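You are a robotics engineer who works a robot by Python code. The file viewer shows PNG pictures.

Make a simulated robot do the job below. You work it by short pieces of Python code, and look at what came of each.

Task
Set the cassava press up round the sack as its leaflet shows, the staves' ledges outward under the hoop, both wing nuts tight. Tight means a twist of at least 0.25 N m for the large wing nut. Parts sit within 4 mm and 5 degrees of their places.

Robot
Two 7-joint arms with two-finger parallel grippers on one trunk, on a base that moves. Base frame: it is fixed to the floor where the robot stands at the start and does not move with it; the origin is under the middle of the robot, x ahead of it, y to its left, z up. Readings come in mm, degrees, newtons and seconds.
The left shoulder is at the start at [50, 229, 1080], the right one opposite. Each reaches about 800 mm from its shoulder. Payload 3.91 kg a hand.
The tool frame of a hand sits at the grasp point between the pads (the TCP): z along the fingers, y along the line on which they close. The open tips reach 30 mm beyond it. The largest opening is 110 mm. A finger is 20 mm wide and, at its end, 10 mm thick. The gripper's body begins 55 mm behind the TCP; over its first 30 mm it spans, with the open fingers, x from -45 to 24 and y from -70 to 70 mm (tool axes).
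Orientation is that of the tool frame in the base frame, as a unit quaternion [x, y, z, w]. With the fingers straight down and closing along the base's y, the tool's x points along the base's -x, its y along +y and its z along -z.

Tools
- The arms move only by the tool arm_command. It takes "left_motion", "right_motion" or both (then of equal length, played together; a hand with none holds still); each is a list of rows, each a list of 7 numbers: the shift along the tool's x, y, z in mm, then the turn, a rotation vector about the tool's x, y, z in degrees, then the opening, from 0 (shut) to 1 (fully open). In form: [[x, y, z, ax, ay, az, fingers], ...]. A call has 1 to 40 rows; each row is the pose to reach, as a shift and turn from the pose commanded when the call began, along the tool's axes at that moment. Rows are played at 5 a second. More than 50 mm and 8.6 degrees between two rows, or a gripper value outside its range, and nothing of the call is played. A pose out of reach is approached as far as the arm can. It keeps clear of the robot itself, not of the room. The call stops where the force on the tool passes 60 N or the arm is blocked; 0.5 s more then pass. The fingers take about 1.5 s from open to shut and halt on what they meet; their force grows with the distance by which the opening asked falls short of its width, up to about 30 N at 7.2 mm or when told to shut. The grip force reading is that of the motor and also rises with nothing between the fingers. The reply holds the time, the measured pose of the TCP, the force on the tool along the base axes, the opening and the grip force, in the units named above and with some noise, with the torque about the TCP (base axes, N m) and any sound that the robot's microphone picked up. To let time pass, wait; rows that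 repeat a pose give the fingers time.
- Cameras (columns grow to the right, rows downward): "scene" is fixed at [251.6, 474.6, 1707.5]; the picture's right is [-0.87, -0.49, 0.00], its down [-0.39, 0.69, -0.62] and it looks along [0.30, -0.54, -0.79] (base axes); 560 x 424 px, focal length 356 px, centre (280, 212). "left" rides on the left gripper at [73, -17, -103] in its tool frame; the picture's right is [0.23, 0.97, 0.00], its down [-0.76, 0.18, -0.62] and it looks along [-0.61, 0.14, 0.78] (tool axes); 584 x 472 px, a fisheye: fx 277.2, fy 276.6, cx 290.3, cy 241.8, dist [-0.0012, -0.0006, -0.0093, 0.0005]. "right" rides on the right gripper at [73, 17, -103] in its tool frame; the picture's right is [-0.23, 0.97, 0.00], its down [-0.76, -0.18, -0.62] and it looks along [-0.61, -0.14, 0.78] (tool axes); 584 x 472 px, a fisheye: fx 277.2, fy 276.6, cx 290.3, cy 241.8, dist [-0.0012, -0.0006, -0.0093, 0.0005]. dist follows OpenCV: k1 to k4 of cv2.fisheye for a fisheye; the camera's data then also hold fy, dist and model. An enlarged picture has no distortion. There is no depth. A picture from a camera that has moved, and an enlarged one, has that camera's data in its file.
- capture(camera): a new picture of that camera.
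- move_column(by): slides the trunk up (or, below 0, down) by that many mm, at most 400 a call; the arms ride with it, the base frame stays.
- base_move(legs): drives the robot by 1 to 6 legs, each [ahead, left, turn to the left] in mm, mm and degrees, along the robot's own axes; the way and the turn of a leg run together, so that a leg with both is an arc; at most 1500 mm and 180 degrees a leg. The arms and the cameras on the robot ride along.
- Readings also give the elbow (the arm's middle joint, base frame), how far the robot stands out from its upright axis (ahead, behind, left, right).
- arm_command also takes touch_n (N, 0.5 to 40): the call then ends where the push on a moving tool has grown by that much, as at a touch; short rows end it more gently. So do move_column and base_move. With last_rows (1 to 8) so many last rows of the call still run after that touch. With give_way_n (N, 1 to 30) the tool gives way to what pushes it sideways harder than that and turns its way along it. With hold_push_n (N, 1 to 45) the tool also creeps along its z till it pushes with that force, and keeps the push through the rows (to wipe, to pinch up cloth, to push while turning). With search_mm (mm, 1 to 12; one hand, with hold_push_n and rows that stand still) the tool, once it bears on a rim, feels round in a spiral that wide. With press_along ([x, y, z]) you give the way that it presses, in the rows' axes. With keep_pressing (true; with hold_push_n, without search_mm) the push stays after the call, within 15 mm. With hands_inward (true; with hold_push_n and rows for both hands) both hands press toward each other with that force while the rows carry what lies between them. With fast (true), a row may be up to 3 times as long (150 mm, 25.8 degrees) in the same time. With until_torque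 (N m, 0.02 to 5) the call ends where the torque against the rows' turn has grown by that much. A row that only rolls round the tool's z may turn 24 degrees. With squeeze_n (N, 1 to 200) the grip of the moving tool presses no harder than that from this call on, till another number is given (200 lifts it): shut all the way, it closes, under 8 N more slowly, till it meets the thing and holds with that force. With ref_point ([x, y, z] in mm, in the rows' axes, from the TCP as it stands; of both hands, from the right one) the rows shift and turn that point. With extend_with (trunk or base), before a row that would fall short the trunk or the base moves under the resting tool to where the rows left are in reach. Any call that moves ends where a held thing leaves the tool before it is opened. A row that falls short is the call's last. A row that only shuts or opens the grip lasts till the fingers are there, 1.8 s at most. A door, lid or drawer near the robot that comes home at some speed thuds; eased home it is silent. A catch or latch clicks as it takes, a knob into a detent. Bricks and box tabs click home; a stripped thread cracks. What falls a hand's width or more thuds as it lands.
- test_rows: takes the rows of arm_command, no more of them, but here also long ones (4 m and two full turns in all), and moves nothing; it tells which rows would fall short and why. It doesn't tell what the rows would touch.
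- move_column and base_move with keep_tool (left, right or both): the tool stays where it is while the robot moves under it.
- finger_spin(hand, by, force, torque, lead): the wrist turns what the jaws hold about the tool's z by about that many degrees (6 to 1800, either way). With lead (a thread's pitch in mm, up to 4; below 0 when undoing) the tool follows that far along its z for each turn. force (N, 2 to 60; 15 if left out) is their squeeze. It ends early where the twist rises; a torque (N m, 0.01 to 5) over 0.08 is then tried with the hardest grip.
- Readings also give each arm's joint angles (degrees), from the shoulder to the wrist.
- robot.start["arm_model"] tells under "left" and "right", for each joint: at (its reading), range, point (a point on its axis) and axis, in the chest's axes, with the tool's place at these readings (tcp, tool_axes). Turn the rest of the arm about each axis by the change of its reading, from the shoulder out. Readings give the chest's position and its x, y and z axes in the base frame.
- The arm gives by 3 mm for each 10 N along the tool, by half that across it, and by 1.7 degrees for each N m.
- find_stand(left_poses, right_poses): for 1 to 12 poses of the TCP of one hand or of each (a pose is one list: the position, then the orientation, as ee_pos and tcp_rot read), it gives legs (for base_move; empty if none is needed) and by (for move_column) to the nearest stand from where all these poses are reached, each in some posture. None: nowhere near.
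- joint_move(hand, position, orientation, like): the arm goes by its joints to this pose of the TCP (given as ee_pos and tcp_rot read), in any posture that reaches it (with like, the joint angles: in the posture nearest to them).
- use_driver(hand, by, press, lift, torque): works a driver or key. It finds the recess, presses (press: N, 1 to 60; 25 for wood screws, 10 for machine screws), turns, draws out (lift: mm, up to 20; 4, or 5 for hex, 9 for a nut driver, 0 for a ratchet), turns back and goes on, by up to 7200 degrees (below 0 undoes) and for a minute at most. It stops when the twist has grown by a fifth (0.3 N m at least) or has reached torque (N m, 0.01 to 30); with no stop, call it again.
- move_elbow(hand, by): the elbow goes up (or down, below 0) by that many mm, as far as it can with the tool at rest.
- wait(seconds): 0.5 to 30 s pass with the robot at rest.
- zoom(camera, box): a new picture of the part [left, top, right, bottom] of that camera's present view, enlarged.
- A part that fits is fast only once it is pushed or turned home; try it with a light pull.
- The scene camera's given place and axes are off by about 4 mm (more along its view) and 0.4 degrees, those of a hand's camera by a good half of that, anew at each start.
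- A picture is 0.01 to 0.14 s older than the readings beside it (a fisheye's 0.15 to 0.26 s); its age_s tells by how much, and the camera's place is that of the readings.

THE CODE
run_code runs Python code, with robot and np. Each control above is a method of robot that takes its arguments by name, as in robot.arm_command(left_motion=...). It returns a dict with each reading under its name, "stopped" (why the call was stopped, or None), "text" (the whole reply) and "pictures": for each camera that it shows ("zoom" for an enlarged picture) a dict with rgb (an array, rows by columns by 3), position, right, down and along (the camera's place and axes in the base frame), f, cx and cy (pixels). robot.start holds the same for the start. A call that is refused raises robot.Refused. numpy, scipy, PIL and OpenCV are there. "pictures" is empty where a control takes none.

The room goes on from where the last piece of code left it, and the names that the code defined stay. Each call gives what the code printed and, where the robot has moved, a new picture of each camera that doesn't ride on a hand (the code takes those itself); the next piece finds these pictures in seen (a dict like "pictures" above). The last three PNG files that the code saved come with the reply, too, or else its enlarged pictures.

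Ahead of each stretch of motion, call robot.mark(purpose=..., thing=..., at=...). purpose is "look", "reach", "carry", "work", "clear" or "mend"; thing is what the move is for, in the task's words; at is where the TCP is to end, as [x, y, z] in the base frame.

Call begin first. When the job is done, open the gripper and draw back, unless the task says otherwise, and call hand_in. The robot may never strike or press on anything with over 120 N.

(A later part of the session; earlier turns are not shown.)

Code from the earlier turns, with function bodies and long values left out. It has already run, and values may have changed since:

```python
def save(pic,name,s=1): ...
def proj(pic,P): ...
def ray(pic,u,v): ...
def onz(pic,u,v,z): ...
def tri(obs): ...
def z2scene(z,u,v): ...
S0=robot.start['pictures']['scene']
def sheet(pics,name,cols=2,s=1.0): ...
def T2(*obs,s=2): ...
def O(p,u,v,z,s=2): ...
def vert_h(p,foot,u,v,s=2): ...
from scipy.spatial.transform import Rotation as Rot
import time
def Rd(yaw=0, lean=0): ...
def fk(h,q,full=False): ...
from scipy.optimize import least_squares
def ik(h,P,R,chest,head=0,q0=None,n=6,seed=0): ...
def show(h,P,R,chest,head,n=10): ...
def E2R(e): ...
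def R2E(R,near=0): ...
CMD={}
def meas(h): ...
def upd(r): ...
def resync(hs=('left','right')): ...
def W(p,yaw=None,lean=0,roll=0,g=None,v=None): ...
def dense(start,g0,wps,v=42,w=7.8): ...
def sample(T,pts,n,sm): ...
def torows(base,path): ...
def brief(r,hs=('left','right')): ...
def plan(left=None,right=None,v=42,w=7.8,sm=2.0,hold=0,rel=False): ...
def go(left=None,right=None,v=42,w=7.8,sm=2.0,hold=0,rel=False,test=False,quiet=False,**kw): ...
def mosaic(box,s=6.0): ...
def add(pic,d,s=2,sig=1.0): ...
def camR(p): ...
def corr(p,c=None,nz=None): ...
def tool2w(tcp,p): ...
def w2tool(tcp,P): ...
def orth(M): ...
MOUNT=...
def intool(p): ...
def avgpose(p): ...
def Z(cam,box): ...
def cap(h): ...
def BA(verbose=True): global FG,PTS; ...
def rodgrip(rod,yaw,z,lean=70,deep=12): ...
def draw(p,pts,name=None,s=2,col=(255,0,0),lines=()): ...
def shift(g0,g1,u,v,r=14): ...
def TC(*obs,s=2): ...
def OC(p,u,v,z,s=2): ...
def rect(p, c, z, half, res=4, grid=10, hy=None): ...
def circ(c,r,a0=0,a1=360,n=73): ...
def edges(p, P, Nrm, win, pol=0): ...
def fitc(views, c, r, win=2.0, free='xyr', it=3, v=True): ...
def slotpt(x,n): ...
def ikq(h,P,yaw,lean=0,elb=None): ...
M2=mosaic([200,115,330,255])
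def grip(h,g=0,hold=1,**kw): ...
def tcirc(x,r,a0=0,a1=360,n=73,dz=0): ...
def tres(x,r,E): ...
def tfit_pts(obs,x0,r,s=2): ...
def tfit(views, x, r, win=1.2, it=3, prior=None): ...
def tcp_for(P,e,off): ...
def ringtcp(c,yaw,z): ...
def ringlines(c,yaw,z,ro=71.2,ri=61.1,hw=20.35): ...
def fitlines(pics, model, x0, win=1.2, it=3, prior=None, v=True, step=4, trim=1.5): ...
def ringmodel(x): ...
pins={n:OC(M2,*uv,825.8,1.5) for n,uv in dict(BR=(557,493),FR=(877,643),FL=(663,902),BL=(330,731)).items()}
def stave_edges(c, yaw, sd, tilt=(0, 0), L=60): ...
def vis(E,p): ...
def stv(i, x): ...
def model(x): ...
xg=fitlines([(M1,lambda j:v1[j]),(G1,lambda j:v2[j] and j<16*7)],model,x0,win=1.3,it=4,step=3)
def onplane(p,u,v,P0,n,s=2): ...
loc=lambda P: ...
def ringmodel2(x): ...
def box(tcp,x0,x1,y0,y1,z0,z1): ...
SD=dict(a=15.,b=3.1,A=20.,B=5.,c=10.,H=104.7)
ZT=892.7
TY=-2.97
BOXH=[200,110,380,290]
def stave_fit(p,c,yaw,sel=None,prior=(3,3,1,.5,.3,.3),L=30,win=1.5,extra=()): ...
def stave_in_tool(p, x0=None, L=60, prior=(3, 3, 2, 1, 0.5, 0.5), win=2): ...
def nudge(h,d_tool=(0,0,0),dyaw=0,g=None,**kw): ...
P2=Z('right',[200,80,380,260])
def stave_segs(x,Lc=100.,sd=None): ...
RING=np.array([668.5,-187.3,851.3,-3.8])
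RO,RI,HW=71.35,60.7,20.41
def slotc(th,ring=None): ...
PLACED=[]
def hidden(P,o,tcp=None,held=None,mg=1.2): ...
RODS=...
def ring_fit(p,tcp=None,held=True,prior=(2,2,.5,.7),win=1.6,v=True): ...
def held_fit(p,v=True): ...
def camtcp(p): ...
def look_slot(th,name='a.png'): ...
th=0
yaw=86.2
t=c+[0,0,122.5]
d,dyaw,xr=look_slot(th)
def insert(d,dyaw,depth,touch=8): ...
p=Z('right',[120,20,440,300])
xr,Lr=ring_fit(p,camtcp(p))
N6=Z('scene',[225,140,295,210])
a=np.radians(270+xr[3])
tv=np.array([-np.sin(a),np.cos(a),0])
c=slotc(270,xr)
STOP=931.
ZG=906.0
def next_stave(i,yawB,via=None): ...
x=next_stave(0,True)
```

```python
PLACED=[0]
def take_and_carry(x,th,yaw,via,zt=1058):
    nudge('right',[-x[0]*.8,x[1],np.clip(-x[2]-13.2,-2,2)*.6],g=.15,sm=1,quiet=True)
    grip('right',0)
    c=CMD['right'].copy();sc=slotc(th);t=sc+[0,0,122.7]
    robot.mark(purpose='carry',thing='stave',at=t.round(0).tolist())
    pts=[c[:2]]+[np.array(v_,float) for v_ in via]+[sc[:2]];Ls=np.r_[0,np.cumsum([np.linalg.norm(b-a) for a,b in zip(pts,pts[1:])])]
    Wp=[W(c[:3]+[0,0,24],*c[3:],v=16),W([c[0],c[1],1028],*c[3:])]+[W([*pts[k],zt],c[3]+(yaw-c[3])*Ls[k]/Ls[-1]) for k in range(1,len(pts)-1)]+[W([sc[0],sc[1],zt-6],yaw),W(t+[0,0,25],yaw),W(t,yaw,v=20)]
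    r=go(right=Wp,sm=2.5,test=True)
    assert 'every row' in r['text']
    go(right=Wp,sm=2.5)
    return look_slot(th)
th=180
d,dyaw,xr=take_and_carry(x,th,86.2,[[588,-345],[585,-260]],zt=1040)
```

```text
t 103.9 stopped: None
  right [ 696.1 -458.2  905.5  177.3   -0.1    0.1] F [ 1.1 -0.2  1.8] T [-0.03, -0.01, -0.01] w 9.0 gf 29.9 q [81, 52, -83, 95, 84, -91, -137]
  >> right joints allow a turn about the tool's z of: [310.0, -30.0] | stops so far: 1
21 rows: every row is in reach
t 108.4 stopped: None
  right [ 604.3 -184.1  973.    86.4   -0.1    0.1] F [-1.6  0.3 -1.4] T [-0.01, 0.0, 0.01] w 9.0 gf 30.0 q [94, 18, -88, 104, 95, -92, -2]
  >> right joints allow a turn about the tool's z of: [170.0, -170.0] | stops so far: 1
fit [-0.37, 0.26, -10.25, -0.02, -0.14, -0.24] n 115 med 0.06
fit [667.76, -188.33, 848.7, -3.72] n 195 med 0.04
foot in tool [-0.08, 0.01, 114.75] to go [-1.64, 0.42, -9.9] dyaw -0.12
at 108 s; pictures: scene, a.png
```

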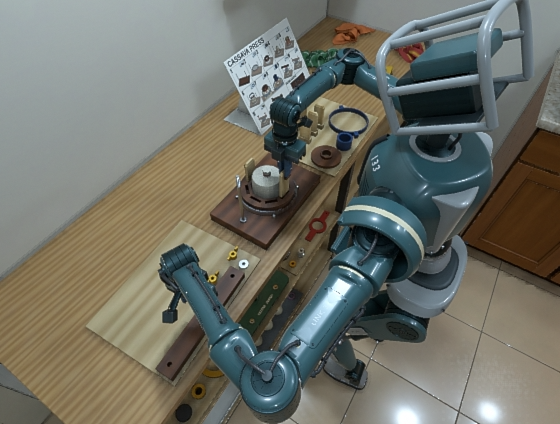

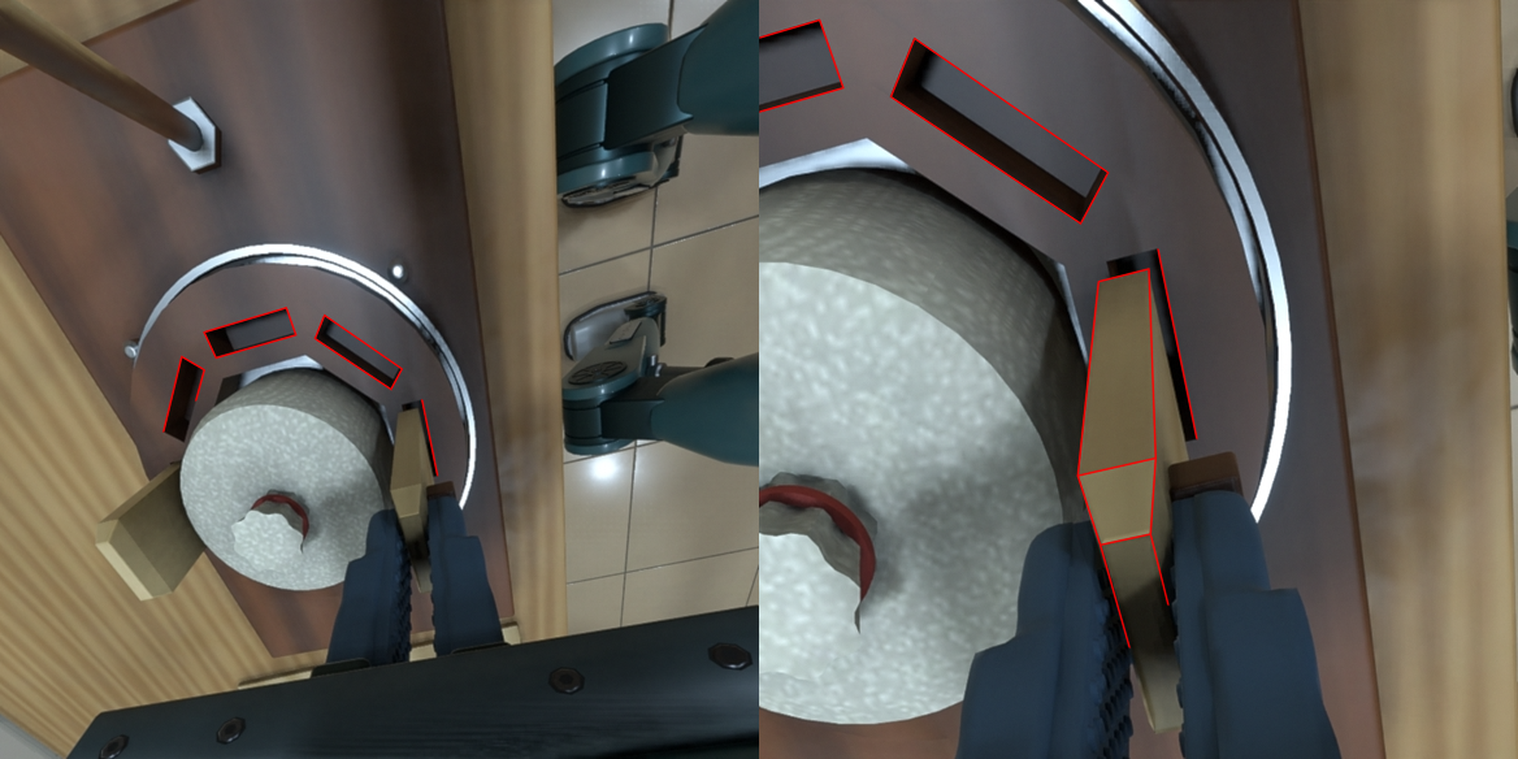

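```python
def fitlines(pics,model,x0,win=1.2,it=3,prior=None,v=True,step=4,trim=1.5):
    x=np.array(x0,float);x0=x.copy()
    for k in range(it):
        E=[];segs=model(x);wn=max(win*.75**k,min(win,.8))
        for p in pics:
            p,sel=p if isinstance(p,tuple) else (p,None)
            q=corr(p);o=np.array(q['position'])
            for j,(A,B) in enumerate(segs):
                if sel is not None and not sel(j): continue
                L=np.linalg.norm(B-A);d=(B-A)/L;ts=np.linspace(trim,L-trim,int(np.clip(L/step,2,14)));P=A+ts[:,None]*d
                Nn=np.cross(d,P-o);Nn/=np.linalg.norm(Nn,axis=1)[:,None]
                uv,ok,_=edges(p,P,Nn,wn)
                for w_,Pk in zip(uv[ok],P[ok]): E.append((j,o,ray(q,*w_),np.linalg.norm(Pk-o)))
        J=np.array([e[0] for e in E]);Oo=np.array([e[1] for e in E]);Dd=np.array([e[2] for e in E]);Ls=np.array([e[3] for e in E])
        def raw(y):
            S=np.array(model(y));n=np.cross(S[J,0]-Oo,S[J,1]-Oo);n/=np.linalg.norm(n,axis=1)[:,None]
            return (n*Dd).sum(1)*Ls
        fs=max(.2,wn/4)
        def f(y):
            r=raw(y);r=np.sign(r)*fs*np.sqrt(np.log1p((r/fs)**2))
            return r if prior is None else np.r_[r,(y-x0)/np.array(prior)*.5]
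        s=least_squares(f,x);x=s.x
    if v: print('fit',x.round(2).tolist(),'n',len(J),'med',np.median(np.abs(raw(x))).round(2))
    return x
time.sleep(.3)
d,dyaw,xr=look_slot(th)
N6=Z('scene',[255,160,305,210]);m=meas('right')
xs=fitlines([(N6,lambda j:j in(2,3,4,10,11,12,13))],lambda x:stave_segs(x,101),np.r_[tool2w(m,[0,0,13]),m[3]+180,0,0],win=1.6,it=4,prior=[3,3,.5,.3,.3,.3])
draw(N6,[],'b.png',lines=[list(s) for s in stave_segs(xs,101)])
print(slotc(180),xs[:3])
```

```text
fit [0.81, -0.05, -12.97, -0.01, -0.09, 0.04] n 58 med 0.09
fit [667.41, -188.3, 849.91, -3.7] n 195 med 0.07
foot in tool [-0.74, -0.21, 117.47] to go [-2.25, -0.21, -5.96] dyaw -0.11
fit [603.51, -183.7, 960.0, 266.42, 0.2, 0.12] n 70 med 0.15
[ 602.6 -182.9  851.3] [ 603.5 -183.7  960. ]
at 108 s; pictures: a.png, b.png
```

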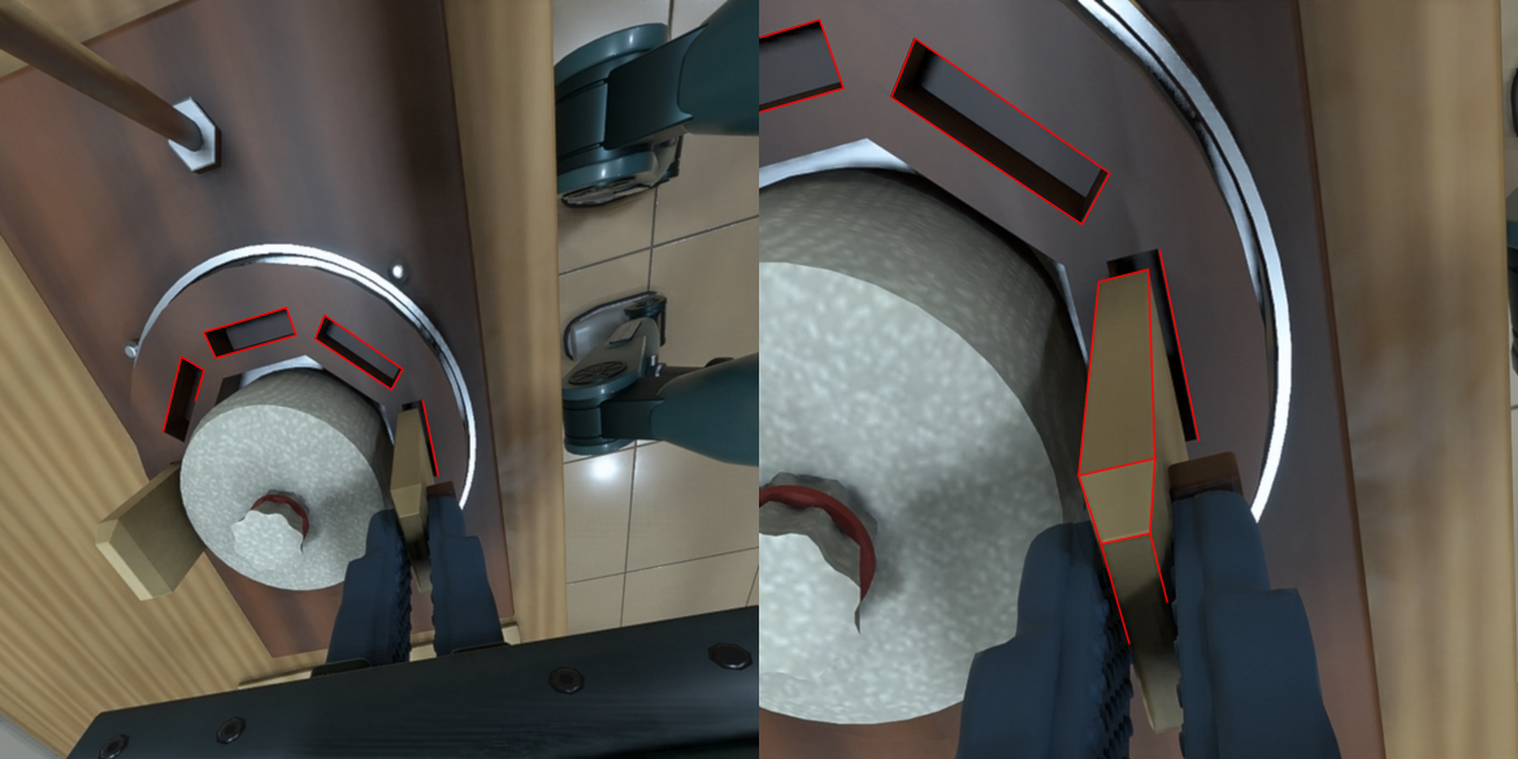

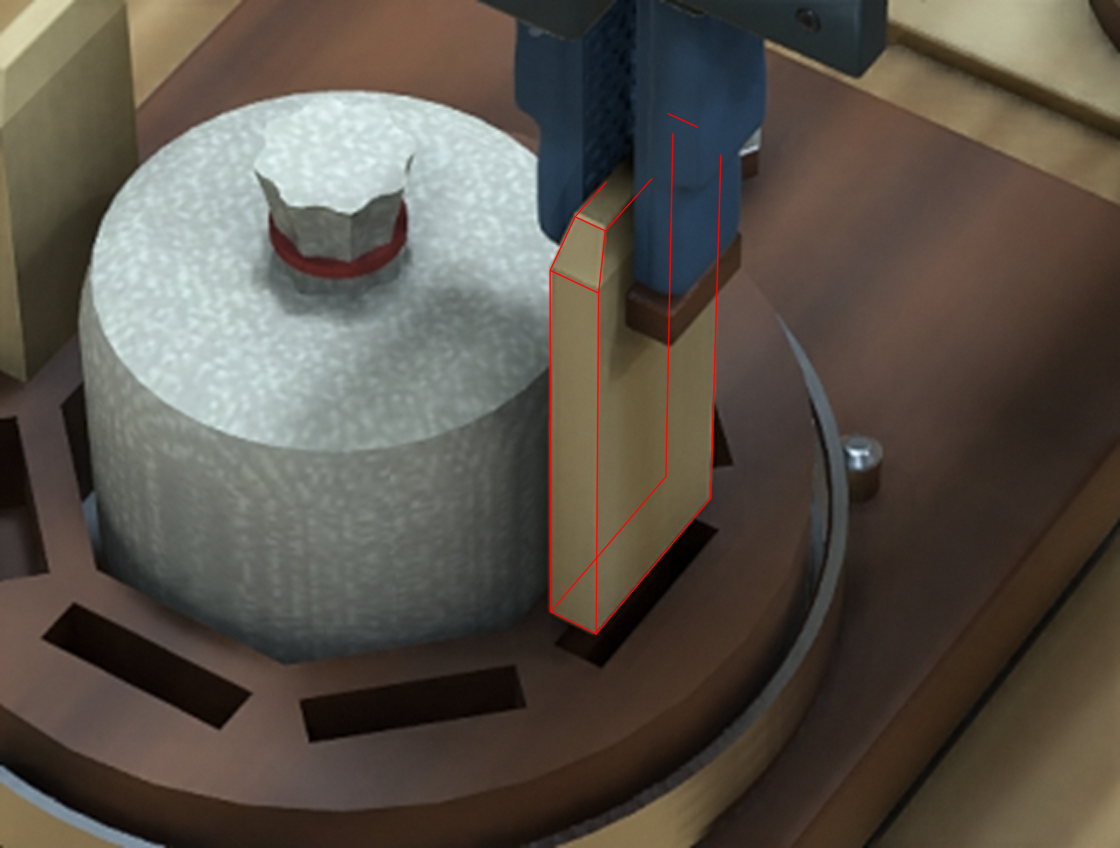

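```python
ring_fit.__defaults__=(None,True,(2,2,1.5,.7),1.6,True)
r=insert(np.array([-1.7,0.2,-6.]),-.1,29)
def check_in():
    p=Z('right',[120,20,440,300]);tc=camtcp(p);xr,Lr=ring_fit(p,tc)
    ps=Z('right',[205,75,375,245]);foot,xh,Lh=held_fit(ps)
    dep=xr[2]-tool2w(tc,foot)[2];print('seated depth by picture',round(dep,1));return dep,xr
dep,xr=check_in()
if dep>23.3:
    PLACED.append(th)
    x=next_stave(5,False,via=[[590,-330],[660,-440]])
```

```text
t 111.2 stopped: stopped in row 11 (right hand): the force on the tool changed by as much as was asked; the commanded pose now lies on the row's line, as far along as the tool got
  right [ 602.5 -184.8  941.6   86.4   -0.1   -0.1] F [ 0.8 -0.2  0.5] T [-0.02, -0.08, -0.03] w 9.0 gf 30.0 q [91, 18, -90, 105, 91, -90, -1]
  >> right joints allow a turn about the tool's z of: [170.0, -170.0] | stops so far: 1 | stopped in row 11 (right hand): the force on the tool changed by as much as was asked; the commanded pose now lies on the row's line, as far along as the tool got
depth 25.4
fit [668.18, -188.21, 850.82, -3.76] n 170 med 0.02
fit [0.83, -0.09, -12.98, -0.01, -0.14, 0.07] n 57 med 0.08
seated depth by picture 26.9
t 116.5 stopped: None
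  right [ 768.1 -514.8  908.    -3.    -0.     0.1] F [ 0.  -0.5  0. ] T [0.02, 0.0, 0.0] w 22.7 gf 0.1 q [87, 45, -90, 69, 89, -87, 25]
  >> right joints allow a turn about the tool's z of: [140.0, -190.0] | stops so far: 1
fit [-0.84, -0.16, -15.07, -0.37, -0.02, 0.02] n 60 med 0.07
at 117 s; pictures: scene, a.png
```

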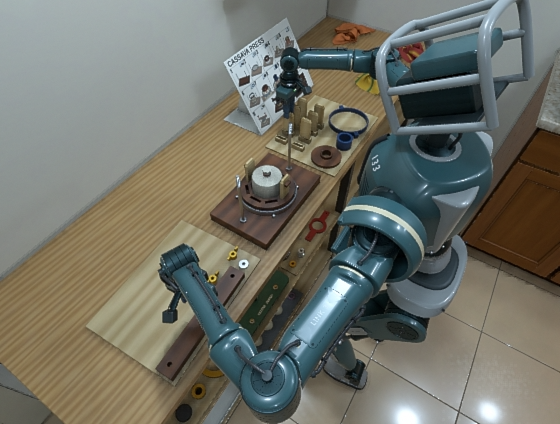

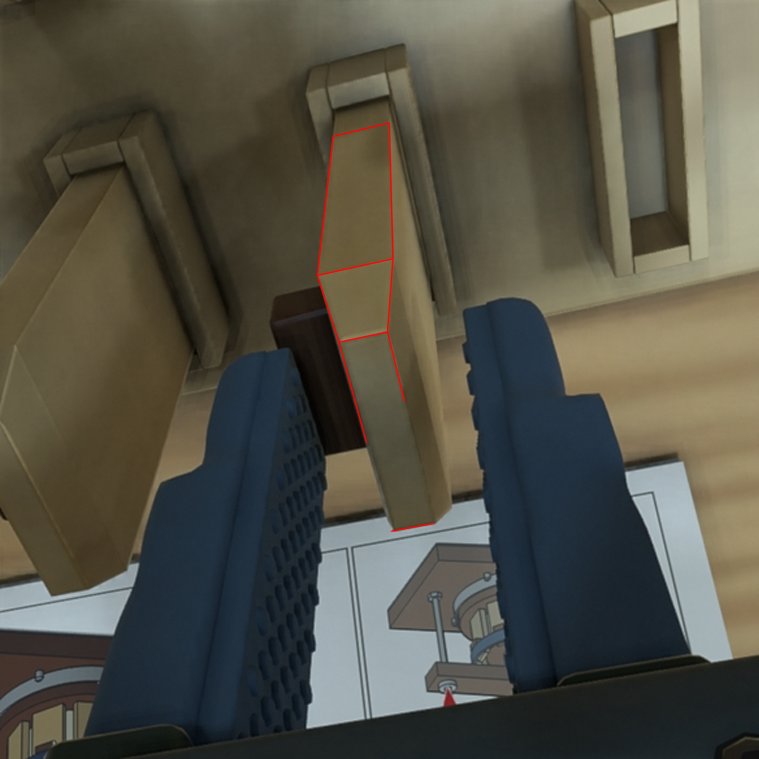

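```python
RING=np.array([668.25,-187.8,851.0,-3.77])
th=315
d,dyaw,xr=take_and_carry(x,th,41.2,[[750,-330]],zt=1045)
```

```text
t 118.0 stopped: None
  right [ 767.5 -514.   906.6   -3.    -0.     0.1] F [ 0.5  0.5 -0.3] T [-0.03, -0.03, -0.02] w 9.1 gf 30.2 q [86, 45, -90, 70, 89, -86, 25]
  >> right joints allow a turn about the tool's z of: [140.0, -190.0] | stops so far: 1
16 rows: every row is in reach
t 121.5 stopped: None
  right [ 711.5 -236.3  973.7   40.9    0.1   -0. ] F [-0.5 -0.3 -0.5] T [0.02, 0.03, 0.01] w 9.1 gf 30.0 q [93, 20, -88, 84, 93, -93, 21]
  >> right joints allow a turn about the tool's z of: [150.0, -190.0] | stops so far: 1
fit [0.3, 0.11, -12.98, 0.02, -0.37, 0.12] n 59 med 0.04
fit [668.97, -187.89, 848.61, -3.79] n 140 med 0.03
foot in tool [-0.08, -0.57, 117.47] to go [-0.39, -0.77, -7.52] dyaw 0.39
at 122 s; pictures: scene, a.png
```

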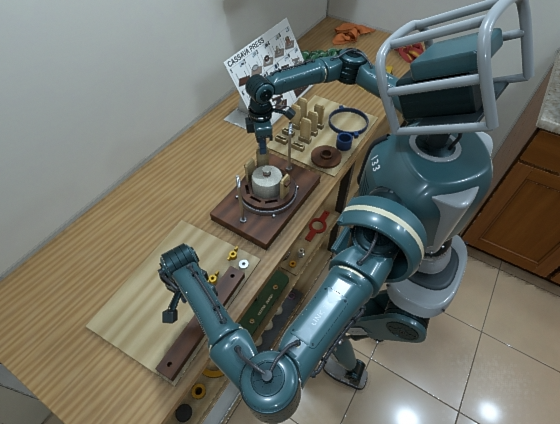

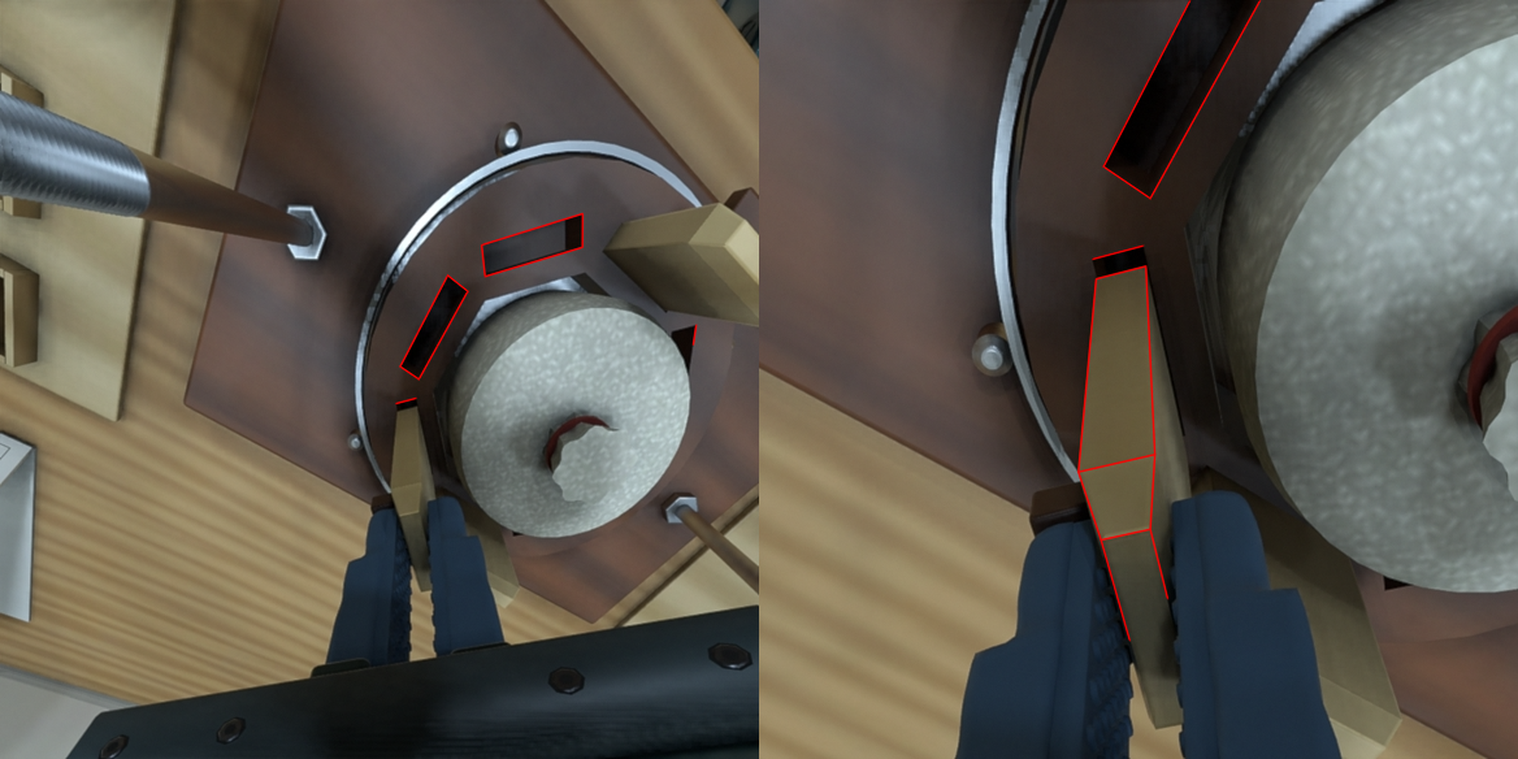

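```python
def zfix(d): return np.array([d[0],d[1],851.0-(meas('right')[2]-117.5)])
r=insert(zfix(d),dyaw,29)
dep,xr=check_in()
if dep>23.3:
    PLACED.append(th)
    x=next_stave(6,False,via=[[750,-340]])
```

```text
t 123.7 stopped: None
  right [ 711.8 -238.7  943.    41.2    0.1   -0. ] F [0.1 0.2 6.4] T [-0.02, 0.08, -0.03] w 9.1 gf 30.3 q [90, 20, -89, 84, 90, -91, 21]
  >> right joints allow a turn about the tool's z of: [150.0, -190.0] | stops so far: 1
depth 25.5
fit [668.25, -188.19, 851.61, -3.78] n 128 med 0.03
fit [0.32, 0.06, -12.98, 0.02, -0.17, 0.07] n 60 med 0.05
seated depth by picture 26.0
t 128.9 stopped: None
  right [ 764.9 -566.4  905.2   -3.    -0.2   -0. ] F [ 0.5  0.3 -0.6] T [0.0, 0.01, -0.02] w 22.4 gf 0.0 q [86, 49, -89, 66, 89, -87, 18]
  >> right joints allow a turn about the tool's z of: [150.0, -190.0] | stops so far: 1
fit [0.13, 0.29, -12.6, -0.41, 0.09, -0.05] n 61 med 0.06
at 129 s; pictures: scene, a.png
```

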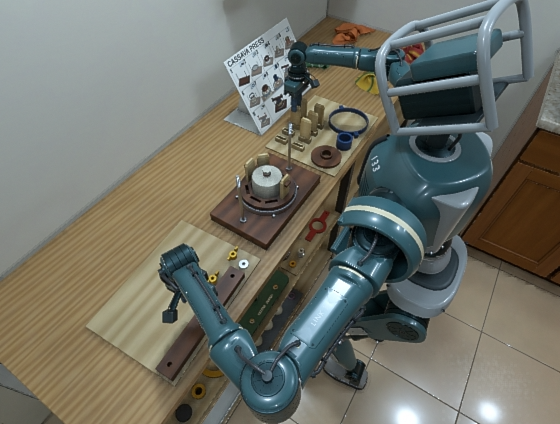

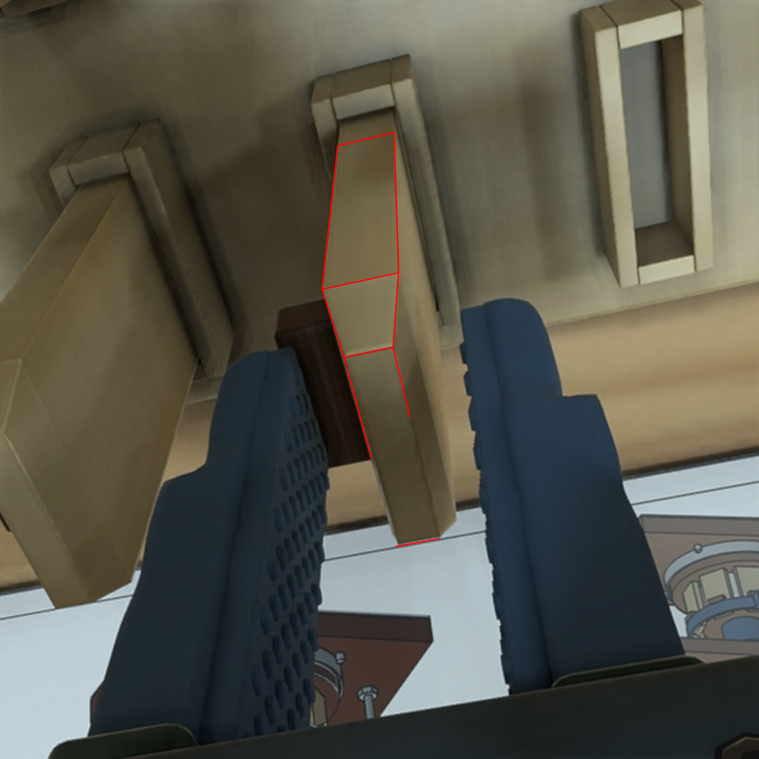

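```python
LEFT=[1,2,3,6,7]
def boxpts(x0,x1,y0,y1,z0,z1,n=(5,3,8)):
    return np.stack(np.meshgrid(np.linspace(x0,x1,n[0]),np.linspace(y0,y1,n[1]),np.linspace(z0,z1,n[2]),indexing='ij'),-1).reshape(-1,3)
HAND=np.vstack([boxpts(-10,10,-26,26,-55,12,(3,7,6)),boxpts(-10,10,-21,21,12,31,(3,7,3)),boxpts(-25,25,-56,56,-110,-55,(7,15,3)),boxpts(-46,-24,-20,20,-110,-70,(3,5,3)),boxpts(65,100,0,36,-135,-90,(4,4,3))])
HELD=np.vstack([boxpts(-20,20,-5,5,13,117.5,(9,3,22)),boxpts(-12,12,-14,14,31,38,(5,5,2))])
def dbox(Q,c,ang,hx,hy,ztop):
    a=np.radians(ang);u=(Q[:,:2]-c[:2])@[np.cos(a),np.sin(a)];v=(Q[:,:2]-c[:2])@[-np.sin(a),np.cos(a)]
    e=np.stack([abs(u)-hx,abs(v)-hy,Q[:,2]-ztop],1);return np.linalg.norm(np.maximum(e,0),axis=1)+np.minimum(e.max(1),0)
def dcyl(Q,c,r,ztop):
    e=np.stack([np.linalg.norm(Q[:,:2]-c[:2],axis=1)-r,Q[:,2]-ztop],1);return np.linalg.norm(np.maximum(e,0),axis=1)+np.minimum(e.max(1),0)
def clearance(h,Wp,pts,sm=2.5,v=42,skip=()):
    b,p=plan(**{h:Wp},sm=sm,v=v);path=np.vstack([np.r_[b[h],0],p[h]]);out={}
    for a_,b_ in zip(path,path[1:]):
        for s in(.25,.5,.75,1):
            e=a_+(b_-a_)*s;Q=tool2w(e[:6],pts);D={'rod%d'%i:dcyl(Q,r_,5,1017).min() for i,r_ in enumerate(RODS)}
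            D['sack']=min(dcyl(Q,RING,50,901).min(),dcyl(Q,RING,15,931).min())
            for t_ in PLACED: D['p%d'%t_]=dbox(Q,slotc(t_),t_+RING[3],5,20,STOP).min()
            for i in LEFT:
                if i not in skip: D['s%d'%i]=dbox(Q,stv(i,xg),TY,20,5,ZT).min()
            for k,d_ in D.items(): out[k]=min(out.get(k,999),round(float(d_),1))
    return {k:d_ for k,d_ in out.items() if d_<25}
def take_and_carry(x,i,th,yaw,via,zt=1078):
    sc=slotc(th);t=sc+[0,0,122.7]
    def mk(c):
        pts=[c[:2]]+[np.array(v_,float) for v_ in via]+[sc[:2]];Ls=np.r_[0,np.cumsum([np.linalg.norm(b-a) for a,b in zip(pts,pts[1:])])]
        return [W(c[:3]+[0,0,24],*c[3:],v=16),W([c[0],c[1],1040],*c[3:])]+[W([*pts[k],zt],c[3]+(yaw-c[3])*Ls[k]/Ls[-1]) for k in range(1,len(pts)-1)]+[W([sc[0],sc[1],zt-4],yaw),W([sc[0],sc[1],zt-28],yaw,v=22),W(t+[0,0,20],yaw),W(t,yaw,v=18)]
    cl=clearance('right',mk(CMD['right']),np.vstack([HAND,HELD]),skip=(i,));print('clearance',cl)
    assert min(list(cl.values())+[99])>4.5
    assert 'every row' in go(right=mk(CMD['right']),sm=2.5,test=True)['text']
    robot.mark(purpose='reach',thing='stave',at=CMD['right'][:3].round(0).tolist())
    nudge('right',[-x[0]*.8,x[1],np.clip(-x[2]-13.2,-2,2)*.6],g=.15,sm=1,quiet=True)
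    grip('right',0)
    robot.mark(purpose='carry',thing='stave',at=t.round(0).tolist())
    go(right=mk(CMD['right'].copy()),sm=2.5);LEFT.remove(i)
    return look_slot(th)
RING=np.array([668.25,-188.0,851.0,-3.77])
th=270
d,dyaw,xr=take_and_carry(x,6,th,-3.8,[[735,-330],[712,-266]])
```

```text
clearance {'rod1': 13.7, 'sack': 11.0, 'p315': 9.0, 's7': 21.1}
19 rows: every row is in reach
t 130.5 stopped: None
  right [ 764.2 -565.6  905.8   -3.    -0.2   -0. ] F [-0.2 -0.5  0.3] T [0.0, -0.05, 0.01] w 8.9 gf 29.7 q [86, 48, -89, 65, 89, -87, 18]
  >> right joints allow a turn about the tool's z of: [150.0, -190.0] | stops so far: 1
t 134.8 stopped: None
  right [ 664.4 -253.   973.8   -3.6   -0.1   -0.2] F [ 0.1 -0.6 -1.3] T [0.01, 0.04, 0.07] w 8.9 gf 30.2 q [94, 26, -88, 98, 94, -93, 73]
  >> right joints allow a turn about the tool's z of: [100.0, -240.0] | stops so far: 1
fit [0.38, 0.09, -12.99, -0.0, -0.48, 0.0] n 60 med 0.05
fit [668.78, -188.21, 850.33, -3.68] n 113 med 0.02
foot in tool [-0.38, -0.78, 117.48] to go [0.01, 0.35, -5.93] dyaw -0.18
at 135 s; pictures: scene, a.png
```

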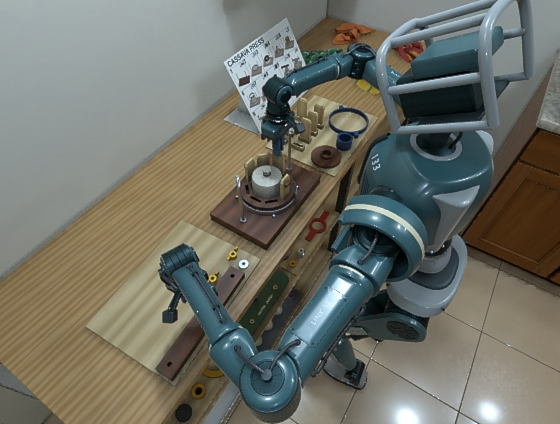

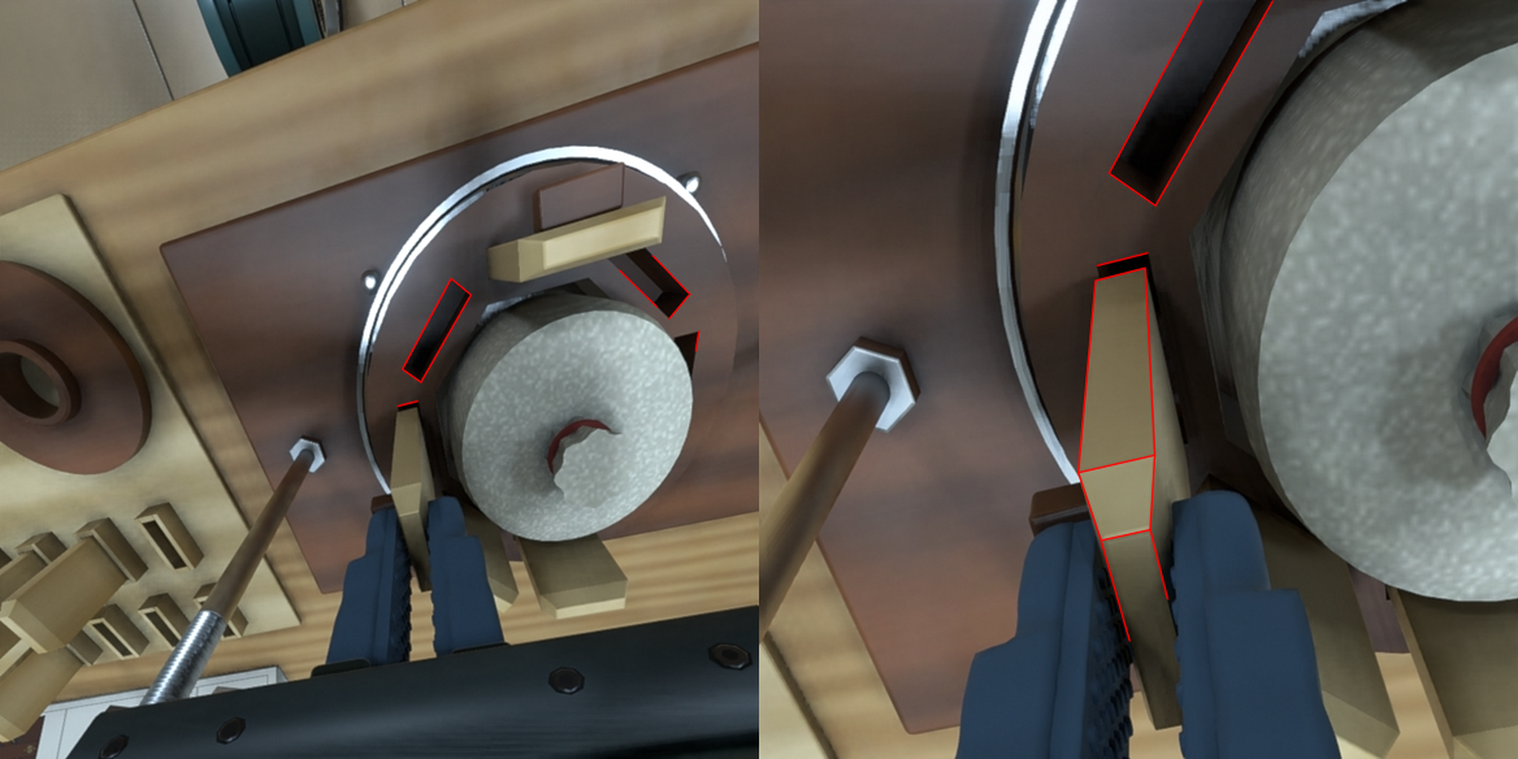

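```python
def next_stave(i,yawB,via,zv=1000):
    m=meas('right');s=stv(i,xg);yaw=TY+(180 if yawB else 0)
    c=CMD['right'].copy()
    pts=[c[:2]]+[np.array(v_,float) for v_ in via]+[s[:2]];Ls=np.r_[0,np.cumsum([np.linalg.norm(b-a) for a,b in zip(pts,pts[1:])])]
    Wp=[W([c[0],c[1],zv-3],*c[3:],v=26,g=.2)]+[W([*pts[k],zv],c[3]+(yaw-c[3])*Ls[k]/Ls[-1]) for k in range(1,len(pts)-1)]+[W([s[0],s[1],962],yaw,g=.21),W([s[0],s[1],ZG+.3],yaw,v=22)]
    keep=PLACED.pop();cl=clearance('right',Wp,HAND,skip=(i,));PLACED.append(keep);print('clearance',cl)
    assert min(list(cl.values())+[99])>4.5
    robot.mark(purpose='clear',thing='stave',at=(m[:3]+[0,0,45]).round(0).tolist())
    go(right=[W(c[:3],*c[3:],g=.2)],sm=1,quiet=True,hold=1)
    robot.mark(purpose='reach',thing='stave',at=[round(s[0]),round(s[1]),round(ZG)])
    go(right=Wp,sm=2.5)
    p=Z('right',BOXH);q=intool(p);Fm=np.diag([-1,1,-1.])
    for k in('position','right','down','along'): q[k]=Fm@np.array(q[k])
    zz=ZT-camtcp(p)[2]
    x=fitlines([(q,lambda j:j in(0,1,3,4,5,6,7,8,9))],lambda x:stave_segs(x,70.),np.array([0,0,zz,0,0,0]),win=2.6,it=6,step=2,trim=.8,prior=[4,4,.4,1,.3,.3])
    draw(q,[],'a.png',s=1.3,lines=[list(s_) for s_ in stave_segs(x,70.)[:10]])
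    return x
r=insert(zfix(d),dyaw,29)
dep,xr=check_in()
if dep>23.3:
    PLACED.append(th)
    x=next_stave(7,False,via=[[722,-262],[745,-340]],zv=1005)
```

```text
t 136.9 stopped: None
  right [ 663.6 -253.3  942.1   -4.    -0.1   -0.1] F [-0.1 -0.5  6.8] T [-0.03, 0.09, -0.03] w 8.9 gf 29.8 q [90, 27, -90, 98, 90, -90, 74]
  >> right joints allow a turn about the tool's z of: [100.0, -240.0] | stops so far: 1
depth 26.4
fit [668.47, -187.56, 851.31, -3.79] n 84 med 0.03
fit [0.43, 0.02, -13.0, -0.0, -0.36, -0.07] n 59 med 0.06
seated depth by picture 26.1
clearance {'rod1': 7.5, 'sack': 8.5, 'p315': 18.8}
t 142.8 stopped: None
  right [ 762.2 -618.3  906.6   -3.     0.1    0. ] F [-0.2 -0.2  0.4] T [0.01, 0.0, -0.03] w 22.2 gf 0.3 q [84, 50, -88, 58, 88, -86, 9]
  >> right joints allow a turn about the tool's z of: [160.0, -180.0] | stops so far: 1
fit [-0.26, -1.29, -13.98, -0.39, 0.05, 0.0] n 59 med 0.06
at 143 s; pictures: scene, a.png
```

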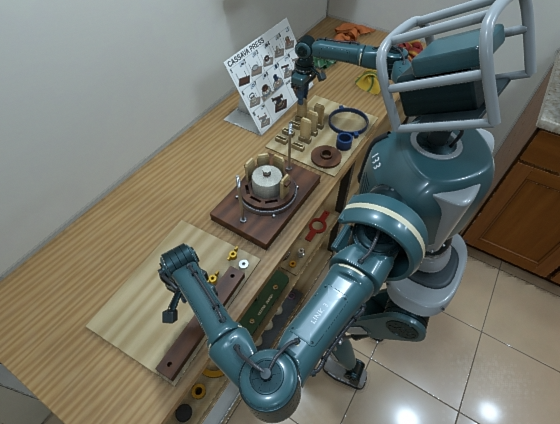

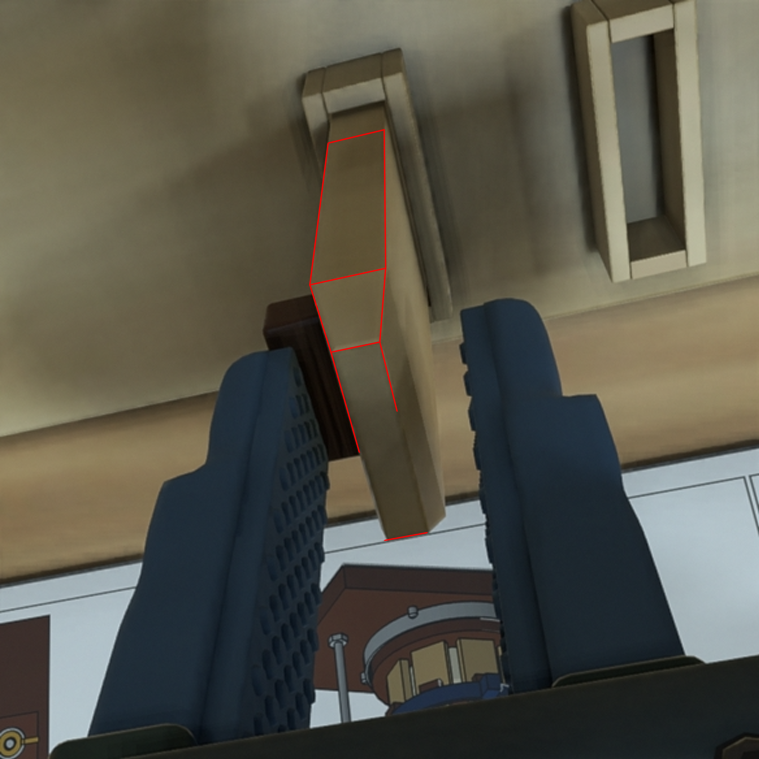

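```python
RING=np.array([668.35,-187.9,851.0,-3.77])
th=45
d,dyaw,xr=take_and_carry(x,7,th,131.2,[[745,-330]])
```

```text
clearance {'sack': 11.0, 'p0': 9.2}
28 rows: every row is in reach
t 144.3 stopped: None
  right [ 763.5 -617.9  906.1   -3.     0.1    0. ] F [-0.7 -0.3  1.6] T [0.02, 0.02, 0.0] w 8.8 gf 29.8 q [84, 50, -88, 58, 88, -86, 9]
  >> right joints allow a turn about the tool's z of: [160.0, -180.0] | stops so far: 1
t 150.4 stopped: None
  right [ 718.2 -144.1  974.1  130.9    0.1    0.2] F [-0.4  0.5 -1. ] T [-0.01, 0.01, 0.0] w 8.8 gf 29.9 q [92, 3, -86, 70, 90, -94, -67]
  >> right joints allow a turn about the tool's z of: [240.0, -100.0] | stops so far: 1
fit [-1.1, -0.03, -12.99, -0.02, 0.06, -0.01] n 60 med 0.06
ring hidden
foot in tool [1.08, 0.08, 117.49] to go [-0.34, 0.79, -5.33] dyaw 0.4
at 150 s; pictures: scene, a.png
```

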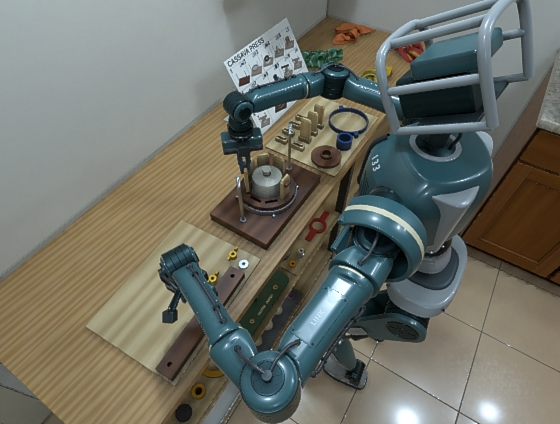

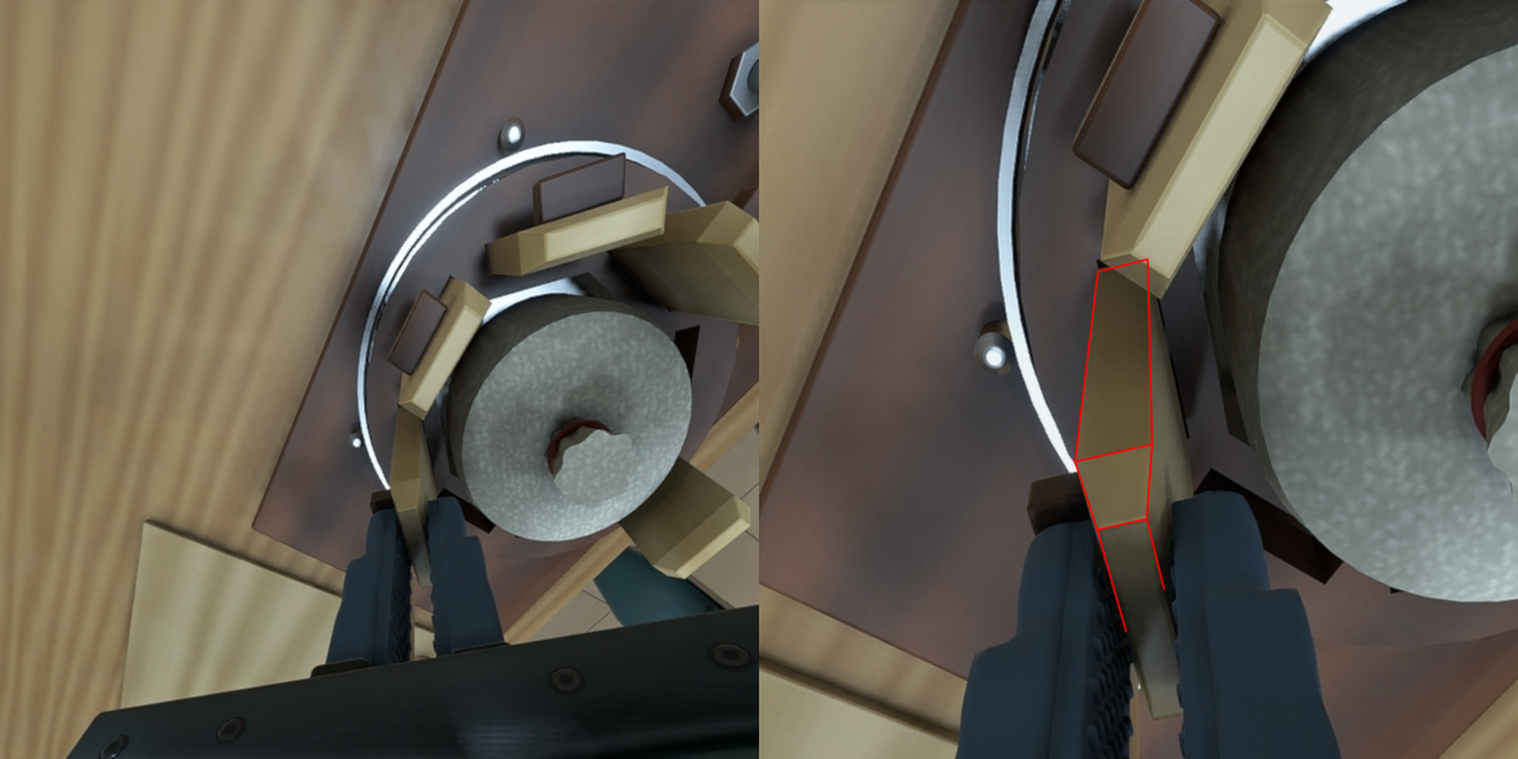

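```python
def scene_check(th,name='b.png'):
    m=meas('right');u,v=proj(corr(S0),slotc(th)+[0,0,50]);N=Z('scene',[u-36,v-30,u+44,v+34])
    xr,Lr=ring_fit(N,m,prior=(2,2,.1,.5),win=1.2)
    E=stave_edges(tool2w(m,[0,0,13]),m[3],SD,L=101);vs=vis(E,N);o=np.array(N['position'])
    mod=lambda x:[e[:2] for e in stave_edges(x[:3],x[3],SD,x[4:6],101)]
    ok=[vs[j] and j%4==3 and not hidden(np.array([e[0]*.5+e[1]*.5]),o)[0] or (vs[j] and j%4!=3 and abs(w2tool(m,(e[0]+e[1])/2)[0])>12 and not hidden(np.array([e[0]*.5+e[1]*.5]),o,m,False)[0]) for j,e in enumerate(E)]
    xs=fitlines([(N,lambda j:ok[j])],mod,np.r_[tool2w(m,[0,0,13]),m[3],0,0],win=1.8,it=4,prior=[3,3,.3,.3,.2,.2],step=2,trim=1)
    draw(N,[],name,lines=Lr+[list(s) for j,s in enumerate(mod(xs)) if ok[j]])
    dd=slotc(th,xr)-xs[:3];print('scene to go',dd[:2].round(2).tolist());return dd
dd=scene_check(th)
ps=Z('right',[205,75,375,245]);draw(ps,[pins['BL']],'a.png',lines=ringlines(RING[:2],RING[3],RING[2],RO,RI,HW))
```

```text
fit [668.29, -187.61, 851.0, -3.87] n 139 med 0.04
fit [718.3, -144.64, 961.11, 130.86, -0.02, -0.0] n 43 med 0.07
scene to go [-0.28, 0.46]
at 150 s; pictures: b.png, a.png
```

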